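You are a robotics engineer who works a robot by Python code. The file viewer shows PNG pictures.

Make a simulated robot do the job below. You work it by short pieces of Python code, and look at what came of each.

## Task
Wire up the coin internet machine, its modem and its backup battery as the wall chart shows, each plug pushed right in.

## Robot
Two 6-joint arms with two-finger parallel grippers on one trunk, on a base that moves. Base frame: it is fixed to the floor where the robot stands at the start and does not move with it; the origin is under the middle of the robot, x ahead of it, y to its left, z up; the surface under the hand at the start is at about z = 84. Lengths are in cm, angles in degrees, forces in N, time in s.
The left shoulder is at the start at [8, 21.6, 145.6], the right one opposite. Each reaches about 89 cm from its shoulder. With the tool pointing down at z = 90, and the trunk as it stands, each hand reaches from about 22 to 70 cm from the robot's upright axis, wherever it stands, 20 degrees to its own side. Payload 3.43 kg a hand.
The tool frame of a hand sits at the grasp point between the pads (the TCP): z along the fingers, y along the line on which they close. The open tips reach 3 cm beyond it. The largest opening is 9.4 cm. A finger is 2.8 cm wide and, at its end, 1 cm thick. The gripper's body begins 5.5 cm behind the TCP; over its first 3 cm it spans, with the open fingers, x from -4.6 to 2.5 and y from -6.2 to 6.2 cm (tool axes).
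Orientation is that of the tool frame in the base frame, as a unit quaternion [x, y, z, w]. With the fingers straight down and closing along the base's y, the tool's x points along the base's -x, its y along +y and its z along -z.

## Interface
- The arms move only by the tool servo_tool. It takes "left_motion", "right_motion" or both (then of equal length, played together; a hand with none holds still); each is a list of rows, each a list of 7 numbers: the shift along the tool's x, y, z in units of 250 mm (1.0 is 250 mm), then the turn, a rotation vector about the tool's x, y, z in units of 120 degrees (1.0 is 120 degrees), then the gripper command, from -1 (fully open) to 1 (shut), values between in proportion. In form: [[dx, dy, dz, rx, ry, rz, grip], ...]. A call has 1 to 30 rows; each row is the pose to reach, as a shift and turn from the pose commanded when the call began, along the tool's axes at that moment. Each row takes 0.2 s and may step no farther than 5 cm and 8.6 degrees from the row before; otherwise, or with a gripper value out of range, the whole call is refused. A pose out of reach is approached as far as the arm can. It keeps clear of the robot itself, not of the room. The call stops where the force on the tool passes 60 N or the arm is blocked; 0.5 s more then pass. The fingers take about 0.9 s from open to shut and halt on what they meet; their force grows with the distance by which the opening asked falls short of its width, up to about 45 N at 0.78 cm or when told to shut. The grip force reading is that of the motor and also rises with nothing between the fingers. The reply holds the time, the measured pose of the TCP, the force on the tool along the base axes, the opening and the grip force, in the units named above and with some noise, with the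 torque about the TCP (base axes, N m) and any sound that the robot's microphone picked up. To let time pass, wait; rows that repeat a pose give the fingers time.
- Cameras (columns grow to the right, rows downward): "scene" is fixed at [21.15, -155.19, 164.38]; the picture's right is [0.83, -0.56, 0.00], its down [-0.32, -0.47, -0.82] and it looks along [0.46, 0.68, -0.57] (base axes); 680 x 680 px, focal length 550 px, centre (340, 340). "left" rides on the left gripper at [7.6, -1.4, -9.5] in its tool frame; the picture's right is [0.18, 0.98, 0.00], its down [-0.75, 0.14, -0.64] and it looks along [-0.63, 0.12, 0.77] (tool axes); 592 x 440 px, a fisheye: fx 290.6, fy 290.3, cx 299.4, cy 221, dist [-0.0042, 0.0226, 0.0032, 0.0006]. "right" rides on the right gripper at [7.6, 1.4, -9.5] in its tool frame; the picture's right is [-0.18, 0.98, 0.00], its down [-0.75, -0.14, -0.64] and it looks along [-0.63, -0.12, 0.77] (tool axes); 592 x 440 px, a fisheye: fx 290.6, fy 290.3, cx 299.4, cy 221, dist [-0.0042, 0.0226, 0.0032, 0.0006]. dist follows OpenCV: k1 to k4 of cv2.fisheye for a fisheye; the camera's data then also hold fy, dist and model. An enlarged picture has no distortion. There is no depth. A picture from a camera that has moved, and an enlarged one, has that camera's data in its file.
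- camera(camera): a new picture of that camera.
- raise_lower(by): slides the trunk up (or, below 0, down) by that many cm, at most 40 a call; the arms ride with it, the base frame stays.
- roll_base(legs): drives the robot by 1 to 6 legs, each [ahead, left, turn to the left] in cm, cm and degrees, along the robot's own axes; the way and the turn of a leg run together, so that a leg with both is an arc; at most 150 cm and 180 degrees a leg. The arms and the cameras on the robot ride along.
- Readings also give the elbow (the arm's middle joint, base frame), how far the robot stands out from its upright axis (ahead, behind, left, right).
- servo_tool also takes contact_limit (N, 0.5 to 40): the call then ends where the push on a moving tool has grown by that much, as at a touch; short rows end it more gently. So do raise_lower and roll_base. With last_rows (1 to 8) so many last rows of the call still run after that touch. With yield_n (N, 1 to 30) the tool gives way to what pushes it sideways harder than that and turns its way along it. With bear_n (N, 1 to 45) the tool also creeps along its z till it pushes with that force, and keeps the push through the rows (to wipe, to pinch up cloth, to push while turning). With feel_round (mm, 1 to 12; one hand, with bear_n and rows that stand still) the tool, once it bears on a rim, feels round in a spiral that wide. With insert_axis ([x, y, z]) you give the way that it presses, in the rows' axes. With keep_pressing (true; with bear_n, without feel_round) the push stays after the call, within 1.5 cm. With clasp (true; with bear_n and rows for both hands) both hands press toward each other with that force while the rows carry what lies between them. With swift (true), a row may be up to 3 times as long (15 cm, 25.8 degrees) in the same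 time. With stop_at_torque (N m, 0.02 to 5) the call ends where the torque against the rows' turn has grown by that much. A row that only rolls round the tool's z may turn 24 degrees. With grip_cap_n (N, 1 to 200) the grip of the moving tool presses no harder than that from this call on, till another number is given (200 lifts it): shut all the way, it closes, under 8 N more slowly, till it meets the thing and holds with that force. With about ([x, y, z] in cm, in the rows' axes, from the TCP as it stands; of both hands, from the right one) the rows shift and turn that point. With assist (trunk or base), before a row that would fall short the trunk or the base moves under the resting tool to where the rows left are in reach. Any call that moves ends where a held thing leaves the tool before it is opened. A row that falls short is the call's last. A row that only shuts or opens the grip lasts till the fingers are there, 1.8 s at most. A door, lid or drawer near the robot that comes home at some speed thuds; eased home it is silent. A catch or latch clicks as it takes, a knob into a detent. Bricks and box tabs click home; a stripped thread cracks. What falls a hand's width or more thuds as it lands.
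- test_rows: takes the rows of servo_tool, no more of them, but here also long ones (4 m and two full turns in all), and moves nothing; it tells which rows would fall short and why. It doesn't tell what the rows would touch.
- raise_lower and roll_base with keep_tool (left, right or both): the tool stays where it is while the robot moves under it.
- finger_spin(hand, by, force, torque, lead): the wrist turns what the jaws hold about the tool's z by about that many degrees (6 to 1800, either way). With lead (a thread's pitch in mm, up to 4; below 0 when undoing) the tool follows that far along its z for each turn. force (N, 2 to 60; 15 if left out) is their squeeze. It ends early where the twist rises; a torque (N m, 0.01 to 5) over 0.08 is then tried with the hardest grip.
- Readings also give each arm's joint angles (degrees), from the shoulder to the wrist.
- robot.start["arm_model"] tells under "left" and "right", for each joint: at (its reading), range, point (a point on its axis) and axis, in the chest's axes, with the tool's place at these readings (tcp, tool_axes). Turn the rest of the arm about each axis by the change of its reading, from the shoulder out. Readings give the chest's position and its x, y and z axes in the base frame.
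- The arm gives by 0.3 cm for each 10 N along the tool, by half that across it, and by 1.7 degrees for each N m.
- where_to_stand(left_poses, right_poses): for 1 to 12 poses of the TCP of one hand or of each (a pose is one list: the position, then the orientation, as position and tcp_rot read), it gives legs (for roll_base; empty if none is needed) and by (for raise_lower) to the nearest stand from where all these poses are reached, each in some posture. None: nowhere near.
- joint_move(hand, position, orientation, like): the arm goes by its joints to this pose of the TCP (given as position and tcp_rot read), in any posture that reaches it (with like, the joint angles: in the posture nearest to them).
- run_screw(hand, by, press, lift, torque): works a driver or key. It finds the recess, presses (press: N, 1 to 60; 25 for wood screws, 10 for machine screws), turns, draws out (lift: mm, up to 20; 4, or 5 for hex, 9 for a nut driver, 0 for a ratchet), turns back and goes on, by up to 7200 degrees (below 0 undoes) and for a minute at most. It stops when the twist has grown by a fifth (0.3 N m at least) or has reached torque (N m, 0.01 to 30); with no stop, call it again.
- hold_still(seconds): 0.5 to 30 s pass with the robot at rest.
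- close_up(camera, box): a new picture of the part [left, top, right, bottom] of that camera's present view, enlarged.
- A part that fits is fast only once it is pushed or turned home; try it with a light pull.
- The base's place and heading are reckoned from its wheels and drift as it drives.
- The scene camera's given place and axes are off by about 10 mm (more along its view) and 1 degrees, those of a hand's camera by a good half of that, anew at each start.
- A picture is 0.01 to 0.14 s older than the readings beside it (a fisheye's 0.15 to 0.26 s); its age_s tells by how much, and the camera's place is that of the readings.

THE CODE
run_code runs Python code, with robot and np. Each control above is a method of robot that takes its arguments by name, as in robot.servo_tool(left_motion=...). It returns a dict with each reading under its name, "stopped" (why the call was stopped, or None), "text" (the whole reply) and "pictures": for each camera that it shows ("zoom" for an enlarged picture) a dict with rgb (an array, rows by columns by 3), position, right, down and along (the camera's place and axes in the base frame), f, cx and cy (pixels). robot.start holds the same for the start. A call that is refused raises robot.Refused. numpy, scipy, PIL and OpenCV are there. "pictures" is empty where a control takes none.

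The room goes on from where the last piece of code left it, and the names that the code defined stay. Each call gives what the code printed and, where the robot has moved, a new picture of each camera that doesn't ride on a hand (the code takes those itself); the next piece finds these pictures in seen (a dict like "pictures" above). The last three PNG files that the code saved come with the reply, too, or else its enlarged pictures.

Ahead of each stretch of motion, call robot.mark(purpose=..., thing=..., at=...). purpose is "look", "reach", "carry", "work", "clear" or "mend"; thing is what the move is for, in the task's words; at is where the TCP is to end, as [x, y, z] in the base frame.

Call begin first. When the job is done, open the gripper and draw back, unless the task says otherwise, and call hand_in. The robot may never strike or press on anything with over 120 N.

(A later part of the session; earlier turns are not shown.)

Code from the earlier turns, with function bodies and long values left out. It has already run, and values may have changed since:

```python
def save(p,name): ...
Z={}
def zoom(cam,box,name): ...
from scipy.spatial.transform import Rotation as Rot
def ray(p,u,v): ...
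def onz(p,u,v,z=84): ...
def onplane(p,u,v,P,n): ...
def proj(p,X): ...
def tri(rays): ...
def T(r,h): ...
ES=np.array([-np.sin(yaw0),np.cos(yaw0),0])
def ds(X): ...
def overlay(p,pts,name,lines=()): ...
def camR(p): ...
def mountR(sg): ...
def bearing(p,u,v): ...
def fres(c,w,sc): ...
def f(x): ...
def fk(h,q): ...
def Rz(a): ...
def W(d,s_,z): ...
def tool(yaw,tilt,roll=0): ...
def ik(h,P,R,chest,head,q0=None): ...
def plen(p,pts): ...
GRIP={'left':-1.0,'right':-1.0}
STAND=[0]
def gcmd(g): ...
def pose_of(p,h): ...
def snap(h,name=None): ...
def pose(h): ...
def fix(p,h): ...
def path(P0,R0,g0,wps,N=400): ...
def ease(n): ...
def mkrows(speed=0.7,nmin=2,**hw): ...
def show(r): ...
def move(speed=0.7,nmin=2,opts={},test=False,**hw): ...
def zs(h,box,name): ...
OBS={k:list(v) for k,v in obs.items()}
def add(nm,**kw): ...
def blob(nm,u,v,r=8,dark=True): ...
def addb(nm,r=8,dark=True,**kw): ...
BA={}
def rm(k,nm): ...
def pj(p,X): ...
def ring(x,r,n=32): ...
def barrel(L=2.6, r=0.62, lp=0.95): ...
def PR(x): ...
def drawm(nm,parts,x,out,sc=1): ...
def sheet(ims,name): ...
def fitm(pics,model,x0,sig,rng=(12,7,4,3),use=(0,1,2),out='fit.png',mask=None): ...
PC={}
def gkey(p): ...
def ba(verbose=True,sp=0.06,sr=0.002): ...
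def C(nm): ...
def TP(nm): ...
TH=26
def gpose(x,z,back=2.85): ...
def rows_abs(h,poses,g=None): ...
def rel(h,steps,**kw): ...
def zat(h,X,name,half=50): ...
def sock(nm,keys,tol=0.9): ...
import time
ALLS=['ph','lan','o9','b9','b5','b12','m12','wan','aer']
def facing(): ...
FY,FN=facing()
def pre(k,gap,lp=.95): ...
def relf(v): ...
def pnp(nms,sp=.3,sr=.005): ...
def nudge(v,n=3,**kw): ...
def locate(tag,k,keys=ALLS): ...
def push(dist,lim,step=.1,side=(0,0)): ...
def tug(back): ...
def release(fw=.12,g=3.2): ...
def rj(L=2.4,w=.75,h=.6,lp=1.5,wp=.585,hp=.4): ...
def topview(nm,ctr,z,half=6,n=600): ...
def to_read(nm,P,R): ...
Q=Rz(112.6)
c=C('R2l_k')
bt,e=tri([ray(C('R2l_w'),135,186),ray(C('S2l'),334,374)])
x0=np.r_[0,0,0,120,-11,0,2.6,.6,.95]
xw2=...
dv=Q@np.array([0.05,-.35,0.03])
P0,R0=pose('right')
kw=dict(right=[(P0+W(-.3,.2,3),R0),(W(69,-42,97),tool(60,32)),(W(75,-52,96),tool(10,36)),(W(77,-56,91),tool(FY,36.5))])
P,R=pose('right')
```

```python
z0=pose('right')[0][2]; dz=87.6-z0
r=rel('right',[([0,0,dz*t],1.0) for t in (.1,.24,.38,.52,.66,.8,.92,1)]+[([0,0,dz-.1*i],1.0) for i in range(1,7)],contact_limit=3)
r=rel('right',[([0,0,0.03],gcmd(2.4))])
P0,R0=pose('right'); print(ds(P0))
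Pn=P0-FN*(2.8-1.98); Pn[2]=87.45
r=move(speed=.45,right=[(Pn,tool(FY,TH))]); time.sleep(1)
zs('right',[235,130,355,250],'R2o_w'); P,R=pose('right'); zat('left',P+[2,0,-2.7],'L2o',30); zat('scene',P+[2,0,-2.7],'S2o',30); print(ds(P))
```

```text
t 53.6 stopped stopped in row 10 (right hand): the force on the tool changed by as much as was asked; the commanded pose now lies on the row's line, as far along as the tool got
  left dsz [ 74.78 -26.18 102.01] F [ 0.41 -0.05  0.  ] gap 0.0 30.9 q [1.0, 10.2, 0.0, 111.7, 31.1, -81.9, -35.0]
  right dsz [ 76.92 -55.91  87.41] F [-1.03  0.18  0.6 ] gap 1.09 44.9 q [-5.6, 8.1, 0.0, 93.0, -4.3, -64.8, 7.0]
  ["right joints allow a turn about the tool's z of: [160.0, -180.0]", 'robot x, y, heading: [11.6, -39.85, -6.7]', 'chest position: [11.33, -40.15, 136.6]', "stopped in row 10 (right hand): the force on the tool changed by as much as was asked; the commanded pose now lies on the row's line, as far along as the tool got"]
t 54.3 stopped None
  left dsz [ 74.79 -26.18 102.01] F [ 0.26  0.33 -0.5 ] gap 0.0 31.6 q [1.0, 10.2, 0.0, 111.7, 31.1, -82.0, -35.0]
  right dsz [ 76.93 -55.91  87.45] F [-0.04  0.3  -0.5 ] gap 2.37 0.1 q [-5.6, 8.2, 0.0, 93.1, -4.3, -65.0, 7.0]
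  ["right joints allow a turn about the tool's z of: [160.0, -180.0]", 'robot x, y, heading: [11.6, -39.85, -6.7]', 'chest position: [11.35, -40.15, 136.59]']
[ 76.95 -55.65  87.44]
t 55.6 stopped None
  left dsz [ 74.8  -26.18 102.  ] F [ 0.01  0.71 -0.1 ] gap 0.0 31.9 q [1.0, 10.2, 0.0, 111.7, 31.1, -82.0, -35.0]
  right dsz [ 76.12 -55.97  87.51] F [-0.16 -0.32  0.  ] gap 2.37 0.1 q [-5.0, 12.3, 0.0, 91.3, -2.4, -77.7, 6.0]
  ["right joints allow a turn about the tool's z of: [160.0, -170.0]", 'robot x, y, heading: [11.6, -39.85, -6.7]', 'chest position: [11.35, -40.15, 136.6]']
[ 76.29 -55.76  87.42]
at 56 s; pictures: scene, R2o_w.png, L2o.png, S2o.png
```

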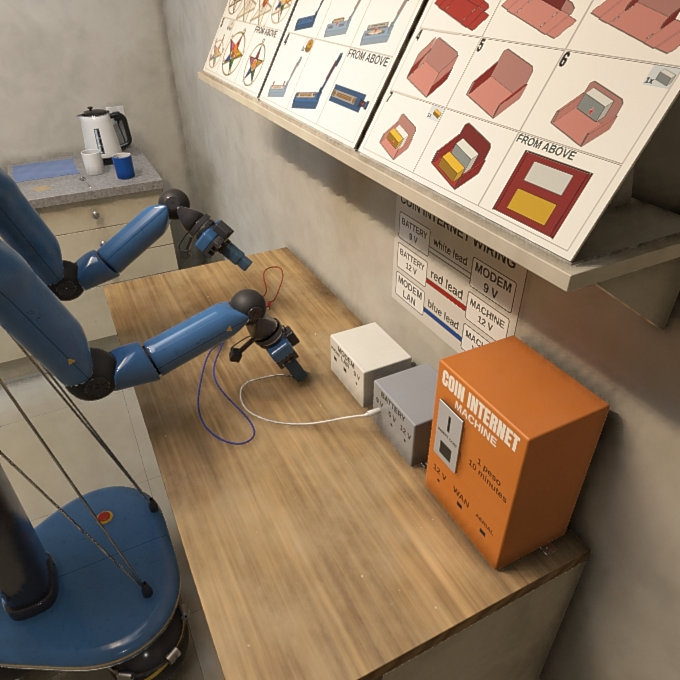

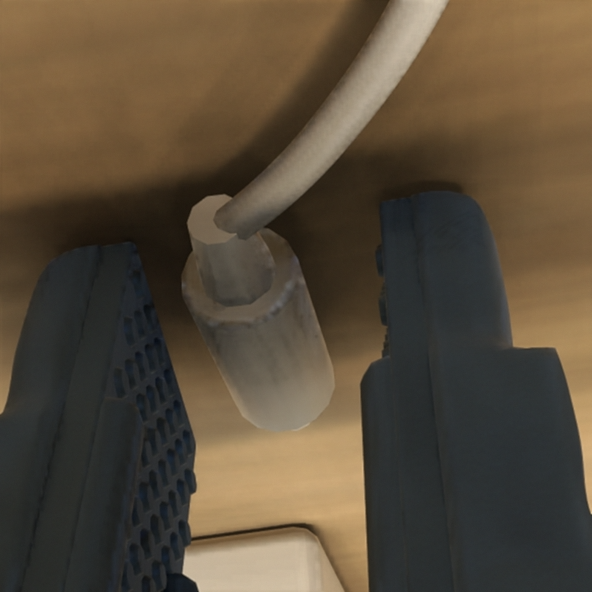

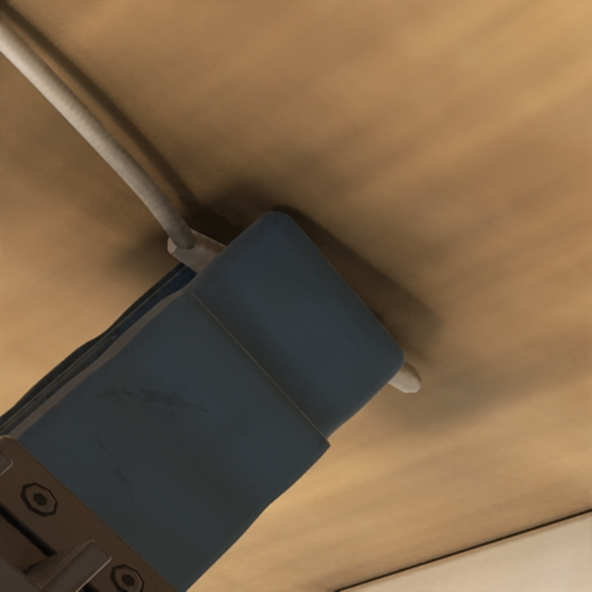

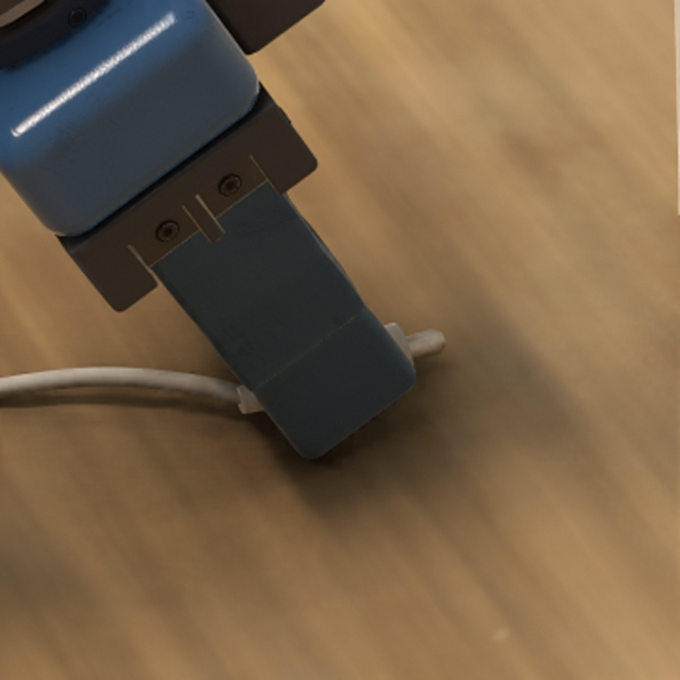

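```python
def inhand(nm,u,v,back=3.6,z=84.6):
    P,R=TP(nm); yw=np.degrees(np.arctan2(-R[1,0],-R[0,0])); return Rz(yw).T@(onz(C(nm),u,v,z)-P)+[back,0,0]
print(inhand('R1f_w',237,212),inhand('R2o_w',216,219))
ih=inhand('R2o_w',216,219); assert abs(ih[0]-2.8)<.4
dv=Rz(FY)@np.array([ih[0]-2.8,ih[1],-.02])
def close(dv,g0=None):
    g=(1-GRIP['right'])*4.7
    return rel('right',[(dv*.5,gcmd(g*.7+.4)),(dv,gcmd(g*.3+1.0)),(dv,gcmd(1.3)),(dv,1.0),(dv,1.0)])
r=close(dv)
zs('right',[235,130,355,250],'R2p_w'); P,R=pose('right'); zat('left',P+[2,0,-2.7],'L2p',30); print(ds(P))
```

```text
[ 2.74  0.05 -2.78] [ 2.85 -0.15 -2.82]
t 57.2 stopped None
  left dsz [ 74.79 -26.18 102.01] F [0.09 0.11 0.1 ] gap 0.0 31.4 q [1.0, 10.2, 0.0, 111.7, 31.1, -82.0, -35.0]
  right dsz [ 76.09 -56.06  87.48] F [-0.45  0.35 -0.1 ] gap 1.05 44.7 q [-4.8, 12.3, 0.0, 91.1, -2.3, -77.6, 5.8]
  ["right joints allow a turn about the tool's z of: [160.0, -170.0]", 'robot x, y, heading: [11.6, -39.85, -6.7]', 'chest position: [11.34, -40.15, 136.6]']
[ 76.24 -55.92  87.38]
at 57 s; pictures: scene, R2p_w.png, L2p.png
```

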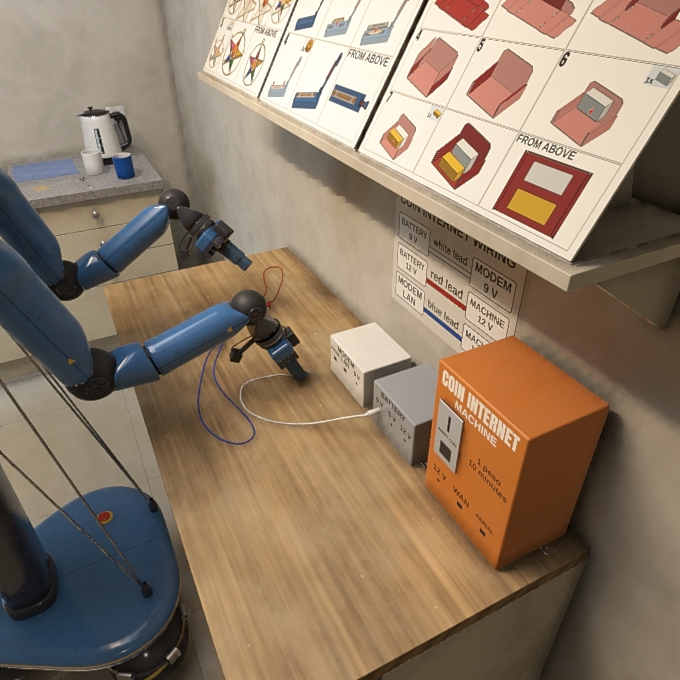

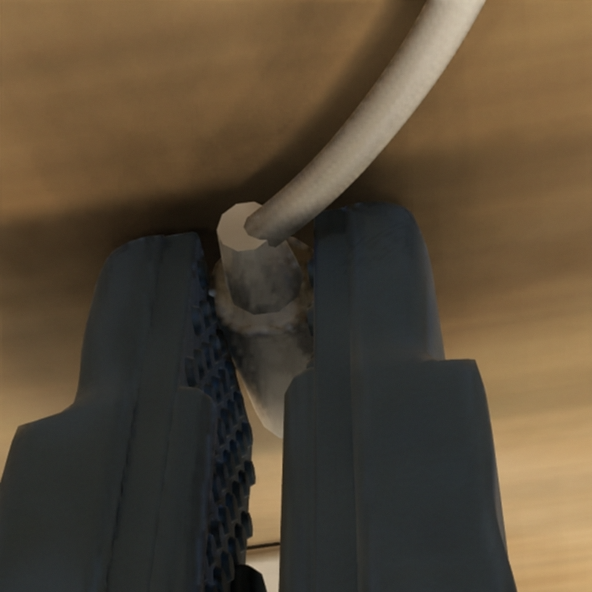

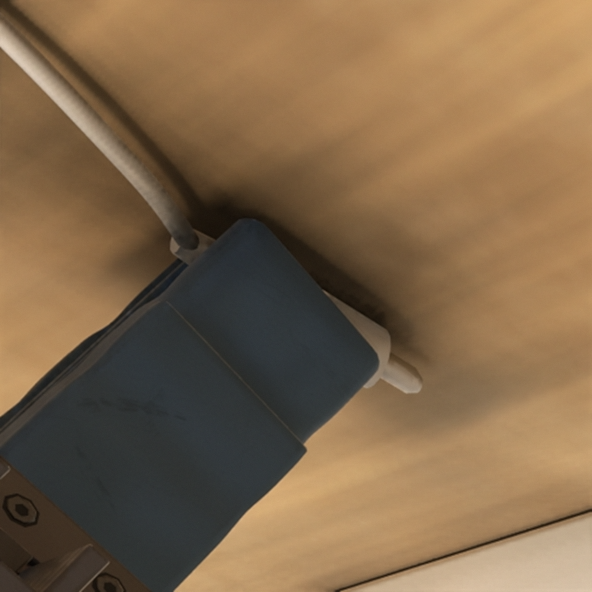

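```python
ih=inhand('R2p_w',245,226); print(ih); INH=np.array([ih[0],0,-2.77]); FY,FN=facing(); print(FY)
robot.mark(purpose='carry',thing='white lead plug to modem 9 V',at=list(pre('o9',0,0)[0]))
Pp,Rp=pre('o9',.55); P0,R0=pose('right')
r=move(speed=.45,right=[(P0+W(.3,-1,3),R0),(Pp-FN*1.3+ES*1.5+[0,0,.4],Rp),(Pp,Rp)]); time.sleep(1)
locate('R2q','o9',['m12','b12','b5','lan','ph'])
zs('right',[235,130,355,250],'R2q_w'); zat('scene',BA['X']['o9'],'S2q',22); zat('left',BA['X']['o9'],'L2q',20);
```

```text
[ 2.98  0.09 -2.78]
-7.222368674897382
t 59.5 stopped None
  left dsz [ 74.81 -26.18 101.99] F [ 0.09 -0.69  0.  ] gap 0.0 30.9 q [1.0, 10.2, 0.0, 111.7, 31.1, -82.0, -35.0]
  right dsz [ 80.49 -69.82  91.87] F [-0.2  -0.02  0.  ] gap 1.05 45.1 q [11.9, 21.7, 0.0, 85.7, 4.7, -81.7, -10.8]
  ["right joints allow a turn about the tool's z of: [180.0, -160.0]", 'robot x, y, heading: [11.6, -39.85, -6.7]', 'chest position: [11.37, -40.16, 136.6]']
  R2q_s b12 off cm 0.23 [192.8 328.3]
  R2q_s b5 off cm 0.17 [315. 311.]
  R2q_m ph off cm 0.55 [148.3 376.2]
pose corr [-0.46  0.26  0.22] [ 0.21 -0.02  0.09] res 0.6 ['b12', 'b5', 'ph']
front rel socket [-1.98  0.16  0.26] rot [-0.1  -0.11 -0.2 ]
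at 60 s; pictures: scene, R2q_w.png, S2q.png, L2q.png
```

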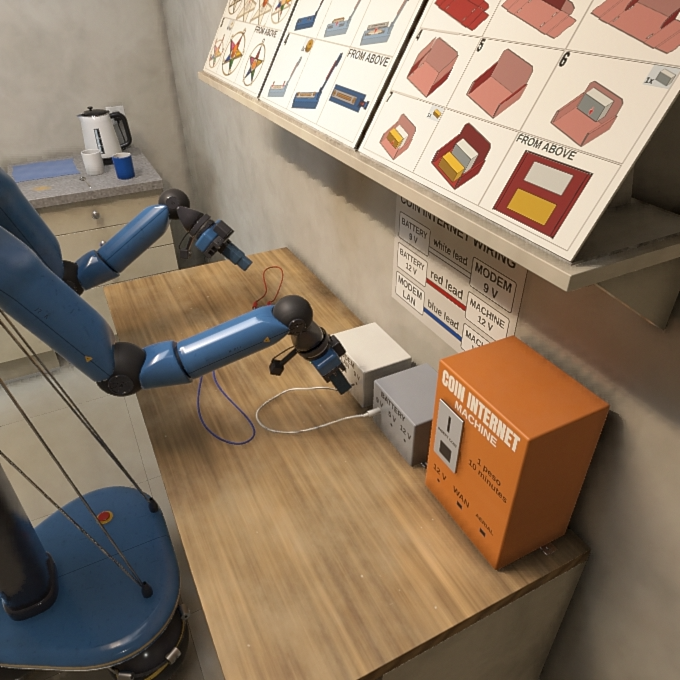

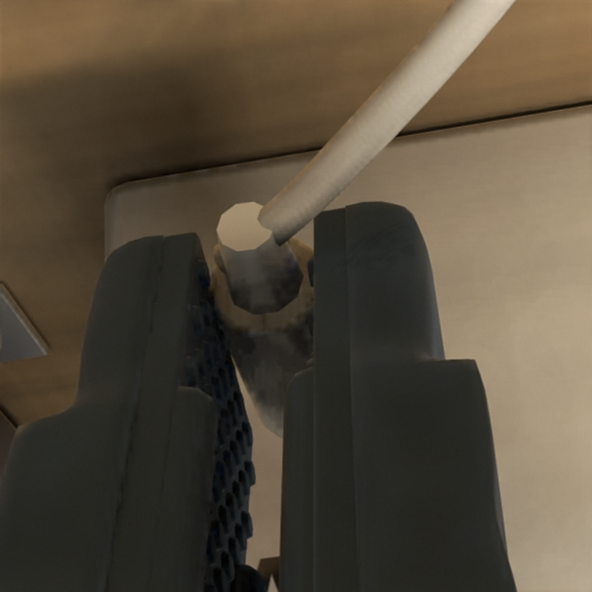

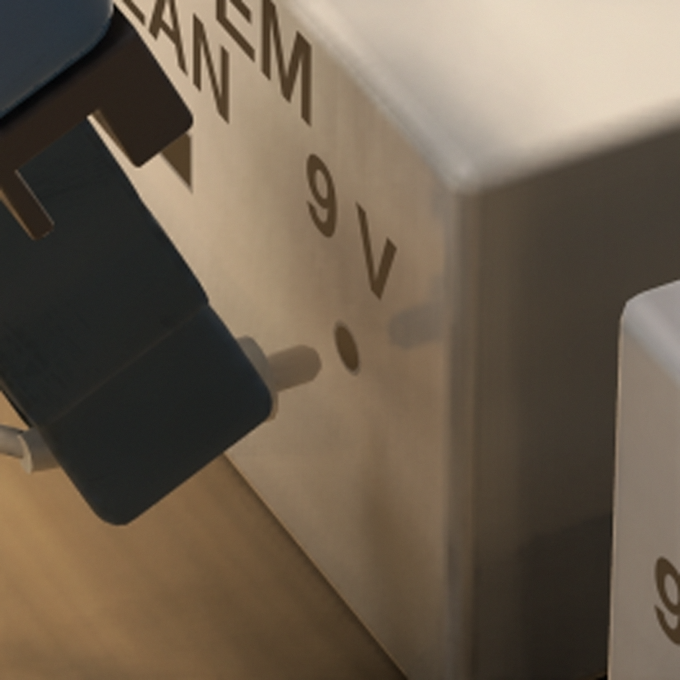

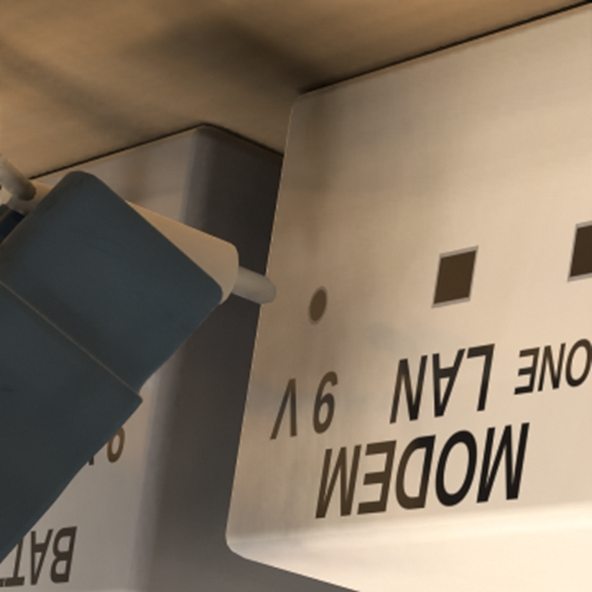

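```python
def off2(a,ta,sa,b,tb,sb):
    tip,e=tri([ray(C(a),*ta),ray(C(b),*tb)]); s_,e2=tri([ray(C(a),*sa),ray(C(b),*sb)]); print('tip rel socket',relf(tip-s_),e,e2); return relf(tip-s_)
o=off2('S2q',(301,365),(347,348),'L2q',(262,289.5),(318,305))
save(Z['R2q_m'],'a.png')
```

```text
tip rel socket [-0.89 -0.2   0.11] [0.16, 0.16] [0.09, 0.09]
at 60 s; pictures: a.png
```

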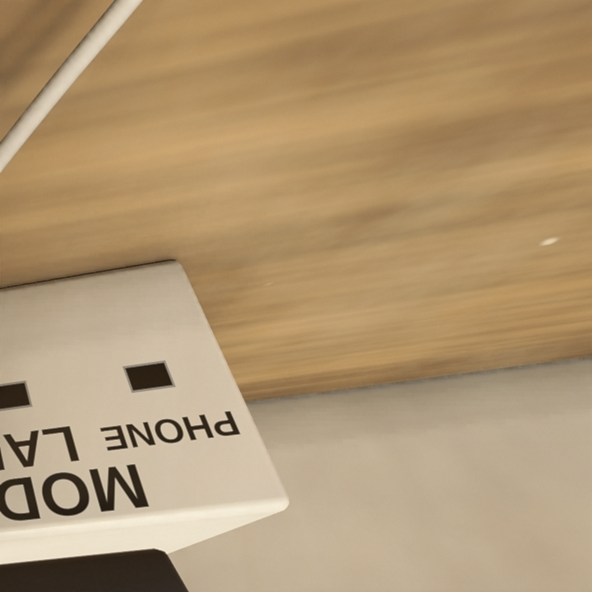

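```python
zs('right',[335,150,485,280],'R2q_n'); sock('R2q_n',['lan','ph']); zs('right',[0,170,190,320],'R2q_x'); sock('R2q_x',['m12','wan','b12','b5'])
pnp(['R2q_n','R2q_x']); P,R=TP('R2q_s'); print('front rel socket',relf(P+R@tool(0,TH).T@INH-BA['X']['o9']))
for k in ALLS: print(k,ds(BA['X'][k]))
tipw=P+R@tool(0,TH).T@(INH+[.675,0,0])
print(proj(C('S2q'),tipw),proj(C('S2q'),BA['X']['o9']),proj(C('L2q'),tipw),proj(C('L2q'),BA['X']['o9']))
```

```text
R2q_n lan off cm 0.01 [168.2 276.3]
  R2q_n ph off cm 0.0 [439.2 238. ]
  R2q_x m12 off cm 0.02 [138.  319.1]
  R2q_x wan off cm 0.02 [ 36.1 333.4]
  R2q_x b12 off cm 0.02 [343.1 290.3]
  R2q_x b5 off cm 0.02 [441.1 276.3]
pose corr [-0.46  0.25  0.22] [ 0.21 -0.02  0.12] res 0.5 ['m12', 'wan', 'b12', 'b5', 'lan', 'ph']
front rel socket [-1.98  0.16  0.26]
ph [ 85.18 -59.5   89.01]
lan [ 85.16 -64.3   89.01]
o9 [ 85.14 -69.69  89.01]
b9 [ 85.11 -79.41  89.02]
b5 [ 85.09 -84.21  89.02]
b12 [ 85.08 -89.    89.02]
m12 [  85.03 -100.03   89.04]
wan [  85.   -106.05   89.05]
aer [  84.97 -112.06   89.07]
[257.91 353.7 ] [345.82 346.71] [250.17 302.36] [318.79 317.37]
at 60 s; pictures: R2q_n.png, R2q_x.png
```

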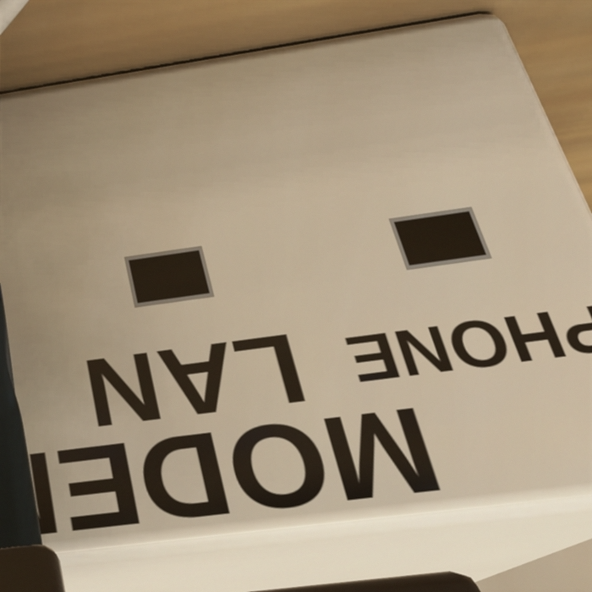

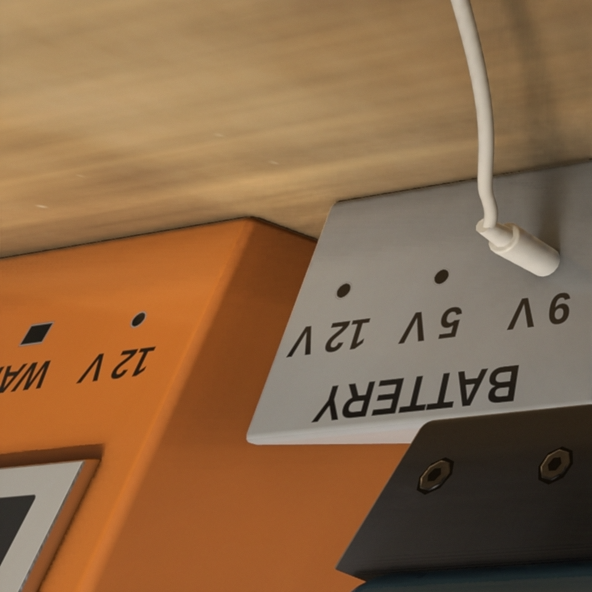

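```python
for a,b,ob in (('R2f_s','S2f',[(302,413),(129,547)]),('R2e_s','S2e',[(309,420),(177,520)]),('R2q_s','S2q',[(277,410),(117,530)])):
    P,R=TP(a); Pr,Rr=pose_of(Z[a],'right')
    print(a,[(proj(C(b),P+R@np.array(q))-o_).round(0) for q,o_ in zip(([-1.4,-1.5,3],[1.4,-1.5,3]),ob)],'raw',[(proj(C(b),Pr+Rr@np.array(q))-o_).round(0) for q,o_ in zip(([-1.4,-1.5,3],[1.4,-1.5,3]),ob)],Z[a]['age_s'],Z[b]['age_s'])
for n_ in ('R2q_s','R2q_m','R2q_n','R2q_x','R2q_w'): print(n_,Z[n_]['position'],Z[n_]['along'],Z[n_]['age_s'])
zat('scene',BA['X']['o9'],'S2q2',22); zat('left',BA['X']['o9'],'L2q2',20); p=zs('right',[235,130,355,250],'R2q_w2'); overlay(C('R2q_w2'),[BA['X']['o9'],BA['X']['o9']+[0,0,.3]],'o.png')
```

```text
R2f_s [array([-7., -4.]), array([-13.,  -1.])] raw [array([-3., -8.]), array([-9., -5.])] 0.239 0.085
R2e_s [array([-4., -5.]), array([-8., -1.])] raw [array([-7., -3.]), array([-11.,   1.])] 0.223 0.102
R2q_s [array([-38., -11.]), array([-41.,  -7.])] raw [array([0., 2.]), array([-2.,  6.])] 0.238 0.05
R2q_s [ 60.83 -76.17  96.96] [ 0.88 -0.24 -0.41] 0.238
R2q_m [ 60.83 -76.17  96.96] [ 0.88 -0.24 -0.41] 0.238
R2q_n [ 60.83 -76.17  96.96] [ 0.88 -0.24 -0.41] 0.238
R2q_x [ 60.83 -76.17  96.96] [ 0.88 -0.24 -0.41] 0.238
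R2q_w [ 60.83 -76.17  96.96] [ 0.88 -0.24 -0.41] 0.238
at 60 s; pictures: L2q2.png, R2q_w2.png, o.png
```

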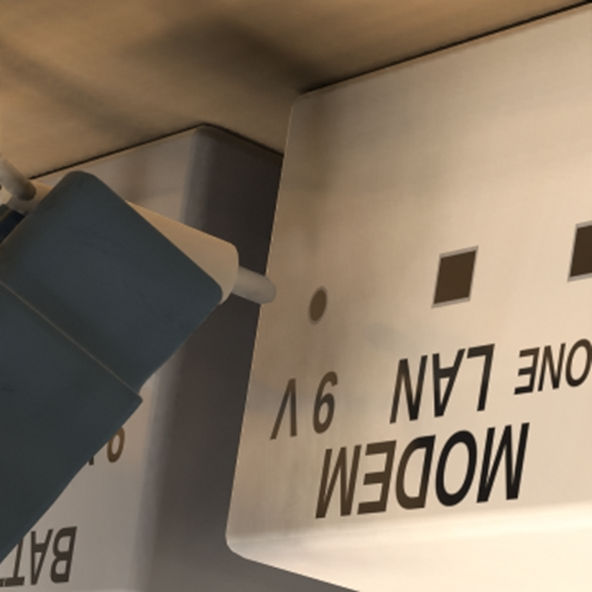

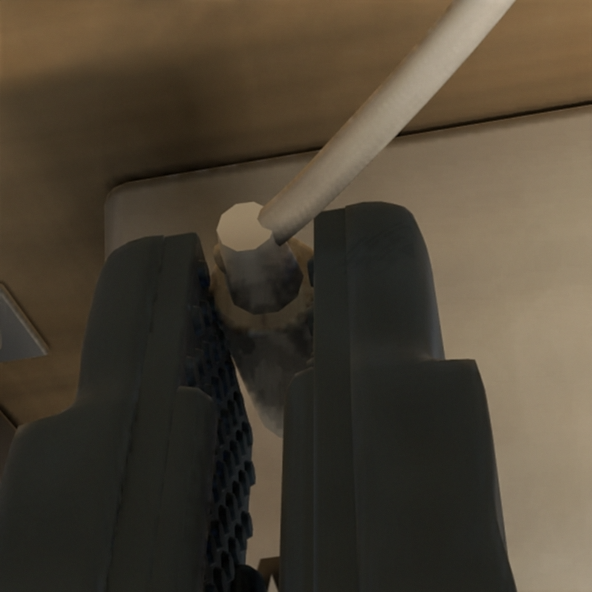

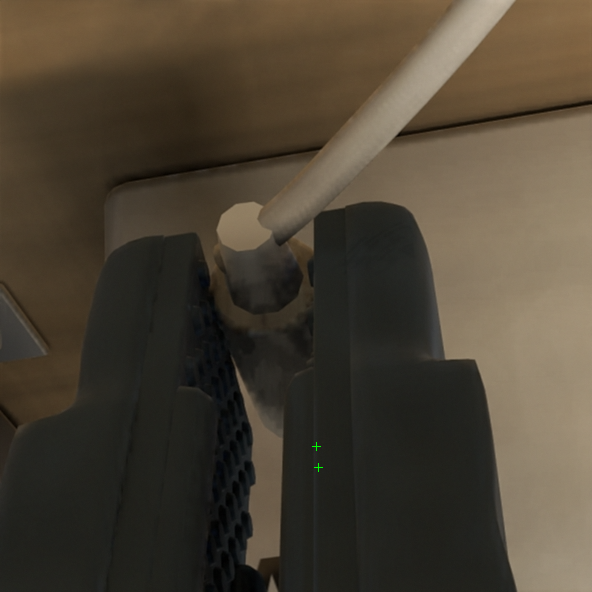

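```python
def settle(): return robot.hold_still(seconds=0.5)
for k in OBS:
    for n_ in ('R2q_s','R2q_m','R2q_n','R2q_x'): rm(k,n_)
PC.pop(gkey(Z['R2q_s']))
def locate(tag,k,keys=ALLS,boxes=([0,170,190,320],[335,130,515,280])):
    nms=[tag+'_%d'%i for i in range(len(boxes))]
    for b,n_ in zip(boxes,nms): zs('right',b,n_); sock(n_,keys,1.2)
    pnp(nms); P,R=TP(nms[0]); o=relf(P+R@tool(0,TH).T@INH-BA['X'][k])
    print('front rel socket',o,'rot',relf(np.degrees(Rot.from_matrix(R@tool(FY,TH).T).as_rotvec()))); return o
settle()
o=locate('R2r','o9',['m12','wan','b12','b5','lan','ph'])
zat('scene',BA['X']['o9'],'S2r',22); zat('left',BA['X']['o9'],'L2r',20);
```

```text
R2r_0 m12 off cm 0.17 [134.  316.5]
  R2r_0 wan off cm 0.17 [ 31.2 330.9]
  R2r_0 b12 off cm 0.17 [341.8 287.3]
  R2r_0 b5 off cm 0.19 [441.2 273.3]
  R2r_1 lan off cm 0.13 [143.7 309.5]
  R2r_1 ph off cm 0.15 [357.4 279.4]
pose corr [-0.1  -0.06  0.19] [ 0.13 -0.03  0.13] res 0.5 ['m12', 'wan', 'b12', 'b5', 'lan', 'ph']
front rel socket [-1.67 -0.13  0.22] rot [-0.21 -0.16 -0.2 ]
at 60 s; pictures: scene, R2r_1.png, S2r.png, L2r.png
```

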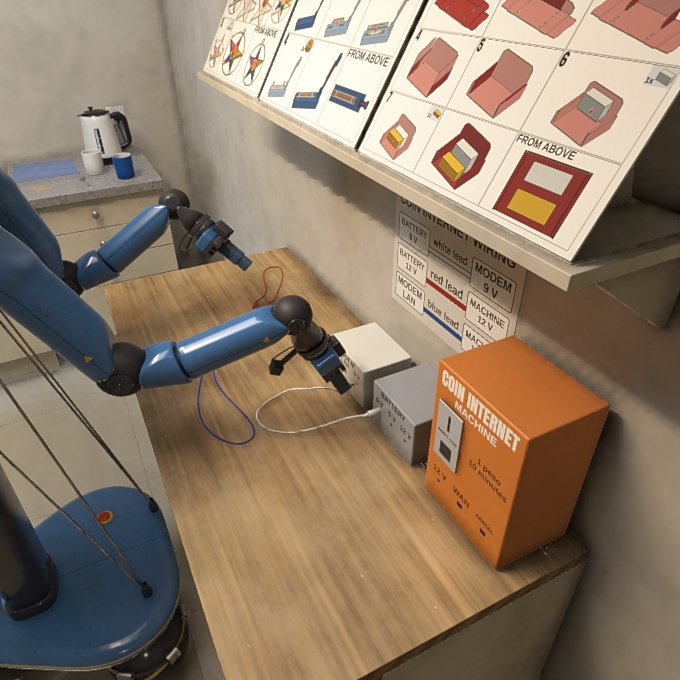

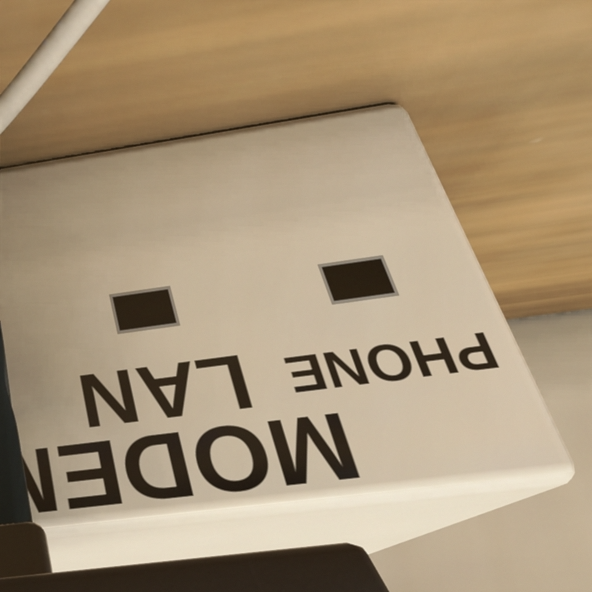

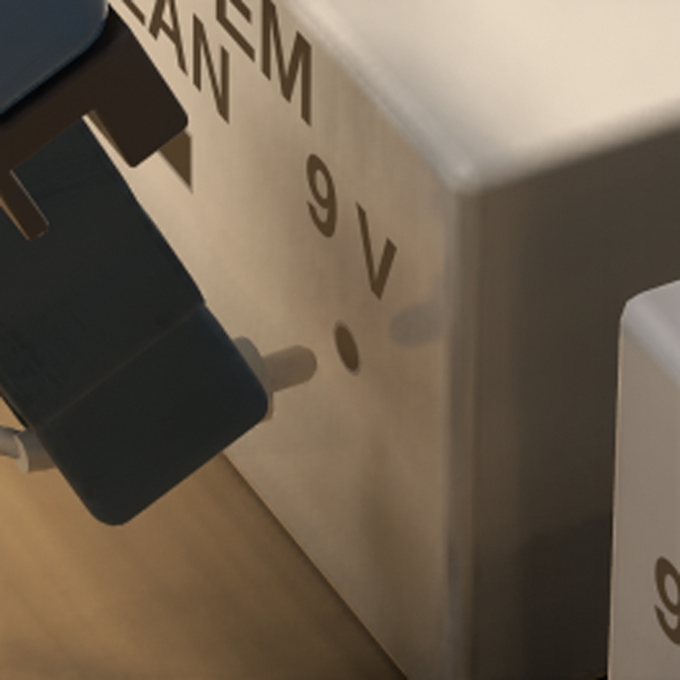

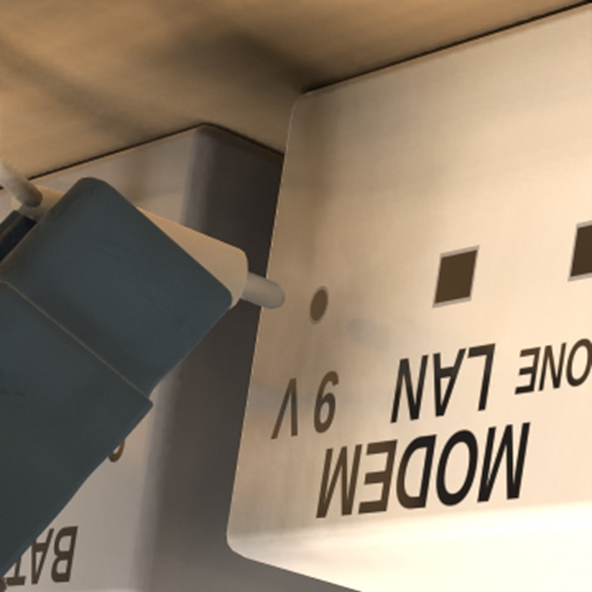

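```python
o2=off2('S2r',(298,365),(347,348),'L2r',(271,294.5),(319,304.5))
assert np.abs(o2[1:]-o[1:]).max()<.15
cy,cz=-(o2[1:]+o[1:])/2
def push(dist,lim,side=(0,0),step=.12):
    n=int(np.ceil(abs(dist)/step)); P0,_=pose('right')
    r=rel('right',[(Rz(FY)@np.array([dist*i/n,side[0]*min(1,i/2),side[1]*min(1,i/2)]),GRIP['right']) for i in range(1,n+1)],contact_limit=lim)
    print('went',relf(pose('right')[0]-P0),'torque',r['right_wrist_torque']); return r
robot.mark(purpose='work',thing='white plug into modem 9 V',at=list(pre('o9',0,0)[0]))
r=push(1.62+.55,18,(cy,cz))
zs('right',[235,130,355,250],'R2s_w'); zat('scene',BA['X']['o9'],'S2s',22); zat('left',BA['X']['o9'],'L2s',20);
```

```text
tip rel socket [-0.84 -0.13  0.12] [0.08, 0.08] [0.09, 0.09]
t 64.0 stopped None
  left dsz [ 74.63 -25.88 102.11] F [ 0.28 -0.67 -0.2 ] gap 0.0 30.9 q [1.0, 10.2, 0.0, 111.7, 31.1, -82.0, -35.0]
  right dsz [ 82.28 -69.69  91.7 ] F [-11.99   1.65   1.2 ] gap 1.06 44.9 q [11.4, 24.8, 0.0, 80.5, 4.4, -80.4, -10.4]
  ["right joints allow a turn about the tool's z of: [180.0, -160.0]", 'robot x, y, heading: [11.6, -39.85, -6.7]', 'chest position: [11.1, -40.02, 136.61]', 'heard: snap']
went [ 1.58  0.16 -0.05] torque [0.06, 0.3, 0.0]
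at 64 s; pictures: scene, R2s_w.png, S2s.png, L2s.png
```

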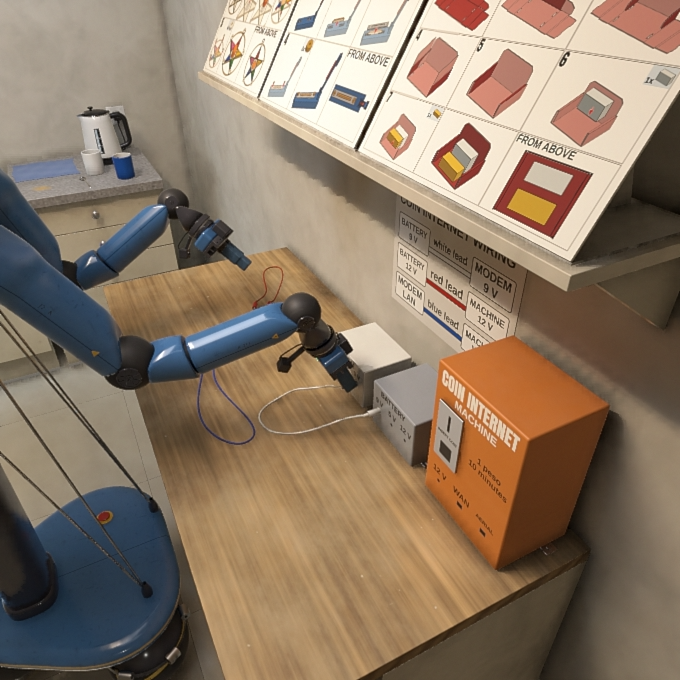

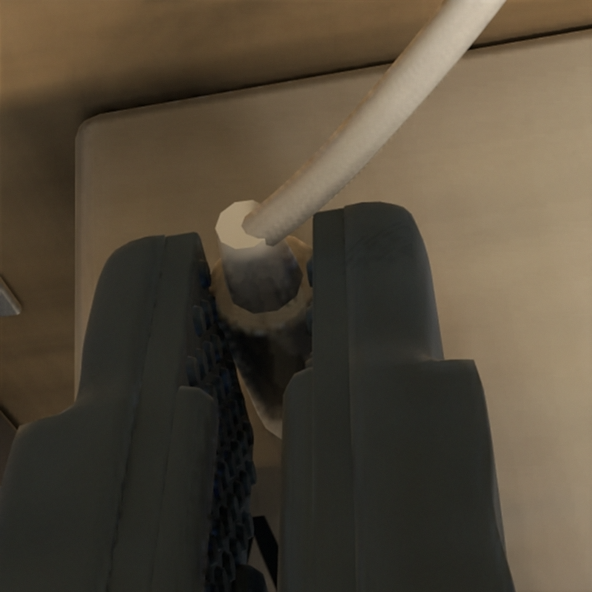

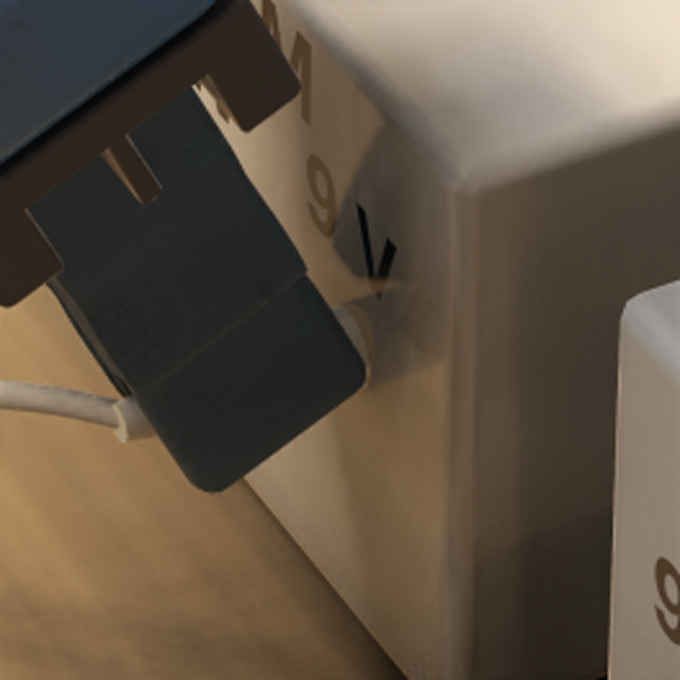

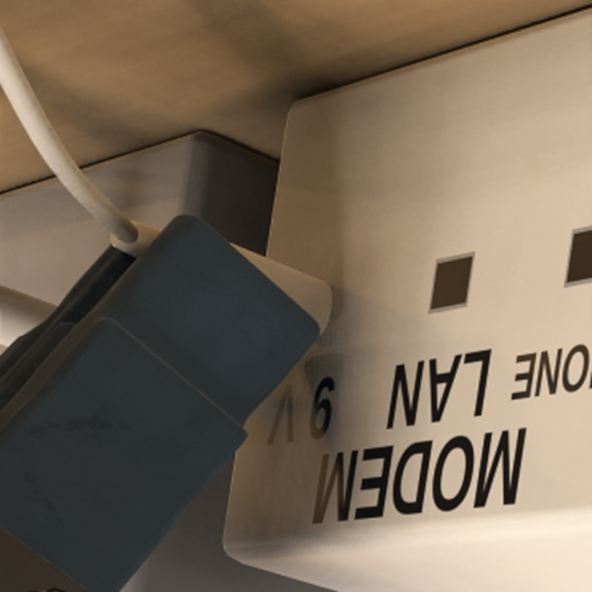

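```python
r=tug(.72)
c=C('red'); a=onz(c,301,436,84.6); b=onz(c,311,384,84.6); print(ds(a),ds(b),np.degrees(np.arctan2(*(a-b)[1::-1])))
x0=np.r_[BA['X']['ra']-Rz(-118)@[.95,0,0],-118,0,0,2.6,.6,.95]
xr=fitm(['red','R1c_w','R1d_w','L1e'],barrel,x0,np.array([1,1,.1,10,1,.01,.01,.01,.01]),use=(0,))
for bd,bs in ((16.2,-5),(17.5,-5),(17.5,-10),(18.5,-12)):
    for z in (87.4,90.5,95): print(bd,bs,z,ik('right',*gpose(xr,z),W(bd,bs,136.6),-6.7,[-10,45,0,42,-21,-102,124]))
```

```text
t 65.3 stopped None
  left dsz [ 74.83 -26.16 102.01] F [-0.97 -0.32  0.3 ] gap 0.0 31.3 q [1.0, 10.2, 0.0, 111.7, 31.1, -82.0, -35.0]
  right dsz [ 82.23 -69.68  91.66] F [ 1.   -0.78  1.2 ] gap 1.06 44.7 q [11.4, 23.9, 0.0, 81.9, 4.4, -79.9, -10.4]
  ["right joints allow a turn about the tool's z of: [180.0, -160.0]", 'robot x, y, heading: [11.62, -39.85, -6.7]', 'chest position: [11.41, -40.08, 136.56]']
went [-0.07  0.04  0.04]
[ 78.21 -22.95  84.6 ] [ 80.01 -19.18  84.6 ] -122.51424218843681
fit dsz [ 78.4  -22.48  84.59] ypr [-123.8     0.05   -0.  ] dims [2.6  0.6  0.95] n 115 med 0.46 sd [0.04 0.04 0.03 1.46 0.83 0.01]
16.2 -5 87.4 (array([-13.,  57.,   0.,  12., -19., -87., 134.]), 0.09, array([ 56., -19., 120.]))
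16.2 -5 90.5 (array([ -13.,   50.,    0.,   34.,  -20., -101.,  130.]), 0.0, array([ 53., -19., 116.]))
16.2 -5 95 (array([ -13.,   48.,    0.,   46.,  -21., -110.,  126.]), 0.0, array([ 53., -20., 115.]))
17.5 -5 87.4 (array([-14.,  48.,   0.,  32., -20., -97., 131.]), 0.0, array([ 54., -19., 115.]))
17.5 -5 90.5 (array([ -14.,   45.,    0.,   43.,  -20., -105.,  129.]), 0.0, array([ 53., -20., 114.]))
17.5 -5 95 (array([ -14.,   44.,    0.,   53.,  -21., -113.,  125.]), 0.0, array([ 53., -20., 113.]))
17.5 -10 87.4 (array([-18.,  57.,   0.,  12., -18., -89., 139.]), 0.18, array([ 56., -21., 120.]))
17.5 -10 90.5 (array([ -18.,   50.,    0.,   33.,  -18., -102.,  135.]), 0.0, array([ 54., -22., 116.]))
17.5 -10 95 (array([ -18.,   48.,    0.,   45.,  -19., -112.,  131.]), 0.0, array([ 53., -22., 115.]))
18.5 -12 87.4 (array([-20.,  57.,   0.,  12., -17., -90., 141.]), 0.01, array([ 57., -22., 120.]))
18.5 -12 90.5 (array([ -20.,   49.,    0.,   35.,  -18., -103.,  136.]), 0.0, array([ 55., -23., 116.]))
18.5 -12 95 (array([ -20.,   47.,    0.,   47.,  -19., -113.,  133.]), 0.0, array([ 54., -23., 115.]))
at 65 s; pictures: scene, fit.png
```

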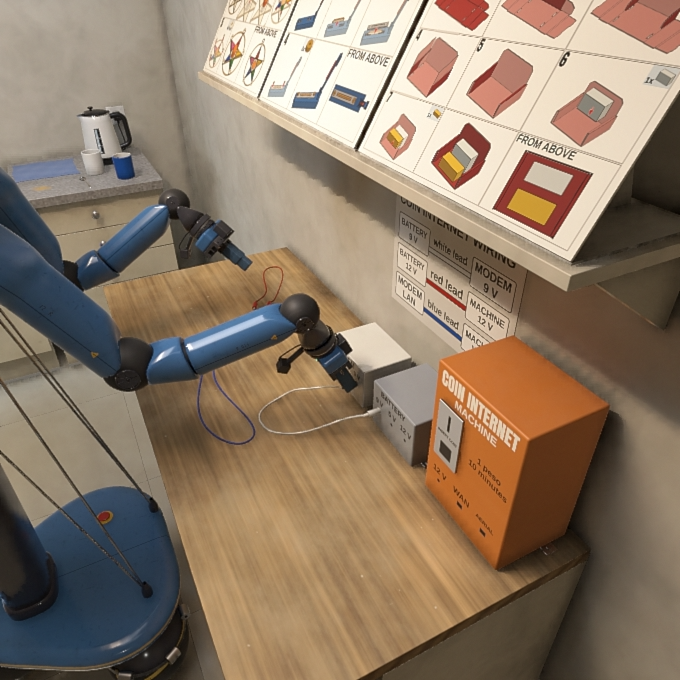

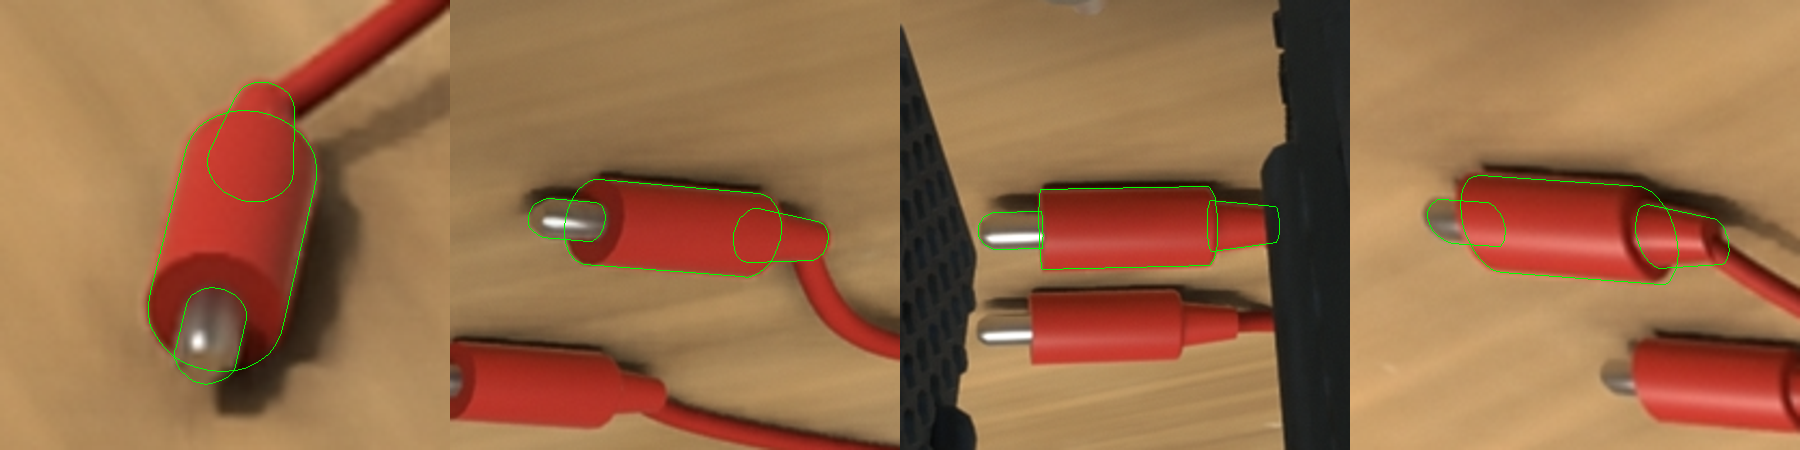

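```python
d=Rz(FY)@np.array([-.1,0,0]); P0,_=pose('right'); r=rel('right',[(d*t,1.0) for t in (1,1,1)]); w=relf(pose('right')[0]-P0); print('went',w)
assert ds(np.array(r['right_ft_force']))[0]>1.2
robot.mark(purpose='clear',thing='white plug in modem 9 V',at=list(W(76,-66,98)))
r=release()
P0,R0=pose('right')
r=move(speed=.6,right=[(P0+W(-1.2,0,4),R0),(W(76,-64,98),tool(-50,TH))])
zat('scene',BA['X']['o9']*.5+BA['X']['b9']*.5,'S2t',40)
robot.mark(purpose='reach',thing='red lead plug',at=list(gpose(xr,87.4)[0]))
r=robot.roll_base(legs=[[2.1,33.5,0]]); show(r); STAND[0]=3
Pg,Rg=gpose(xr,90.3,3.6)
kw=dict(right=[(Pg+W(-.5,-1.5,3.5),tool(-110,TH)),(Pg,Rg)]); move(test=True,**kw)
snap('right','R3a');
```

```text
t 66.0 stopped None
  left dsz [ 74.85 -26.15 101.98] F [0.09 0.11 1.1 ] gap 0.0 30.9 q [1.0, 10.2, 0.0, 111.7, 31.1, -82.0, -35.0]
  right dsz [ 82.03 -69.62  91.64] F [ 5.38 -0.35  0.5 ] gap 1.06 45.0 q [11.4, 23.7, 0.0, 82.1, 4.5, -79.8, -10.4]
  ["right joints allow a turn about the tool's z of: [180.0, -160.0]", 'robot x, y, heading: [11.61, -39.85, -6.7]', 'chest position: [11.44, -40.08, 136.56]']
went [-0.04 -0.09  0.01]
t 66.9 stopped None
  left dsz [ 74.79 -26.16 102.01] F [ 0.69  0.09 -0.4 ] gap 0.0 30.9 q [1.0, 10.2, 0.0, 111.7, 31.1, -82.0, -35.0]
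  right dsz [ 81.99 -69.64  91.54] F [ 0.27 -0.57  0.7 ] gap 3.23 0.1 q [11.6, 24.0, 0.0, 81.7, 4.9, -80.2, -11.0]
  ["right joints allow a turn about the tool's z of: [180.0, -160.0]", 'robot x, y, heading: [11.59, -39.85, -6.7]', 'chest position: [11.36, -40.06, 136.56]']
t 69.8 stopped None
  left dsz [ 74.79 -26.16 102.02] F [-0.43  0.25  0.6 ] gap 0.0 30.7 q [1.0, 10.2, 0.0, 111.7, 31.1, -82.0, -35.0]
  right dsz [ 76.15 -64.11  97.95] F [-0.73  0.21  0.5 ] gap 3.23 0.0 q [-2.2, 20.0, 0.0, 99.8, -18.8, -100.3, 39.4]
  ["right joints allow a turn about the tool's z of: [130.0, -210.0]", 'robot x, y, heading: [11.6, -39.85, -6.7]', 'chest position: [11.36, -40.07, 136.56]']
t 72.5 stopped None
  left dsz [ 76.54   7.63 101.99] F [-0.46  0.45 -0.8 ] gap 0.0 31.3 q [1.0, 10.2, 0.0, 111.7, 31.1, -82.0, -35.0]
  right dsz [ 77.76 -30.45  98.03] F [-0.89 -0.11  0.  ] gap 3.23 0.1 q [-2.2, 20.0, 0.0, 99.8, -18.8, -100.3, 39.3]
  ['robot x, y, heading: [17.27, -6.65, -6.5]', 'chest position: [17.05, -6.98, 136.61]']
every row is in reach
at 73 s; pictures: scene, S2t.png, R3a.png
```

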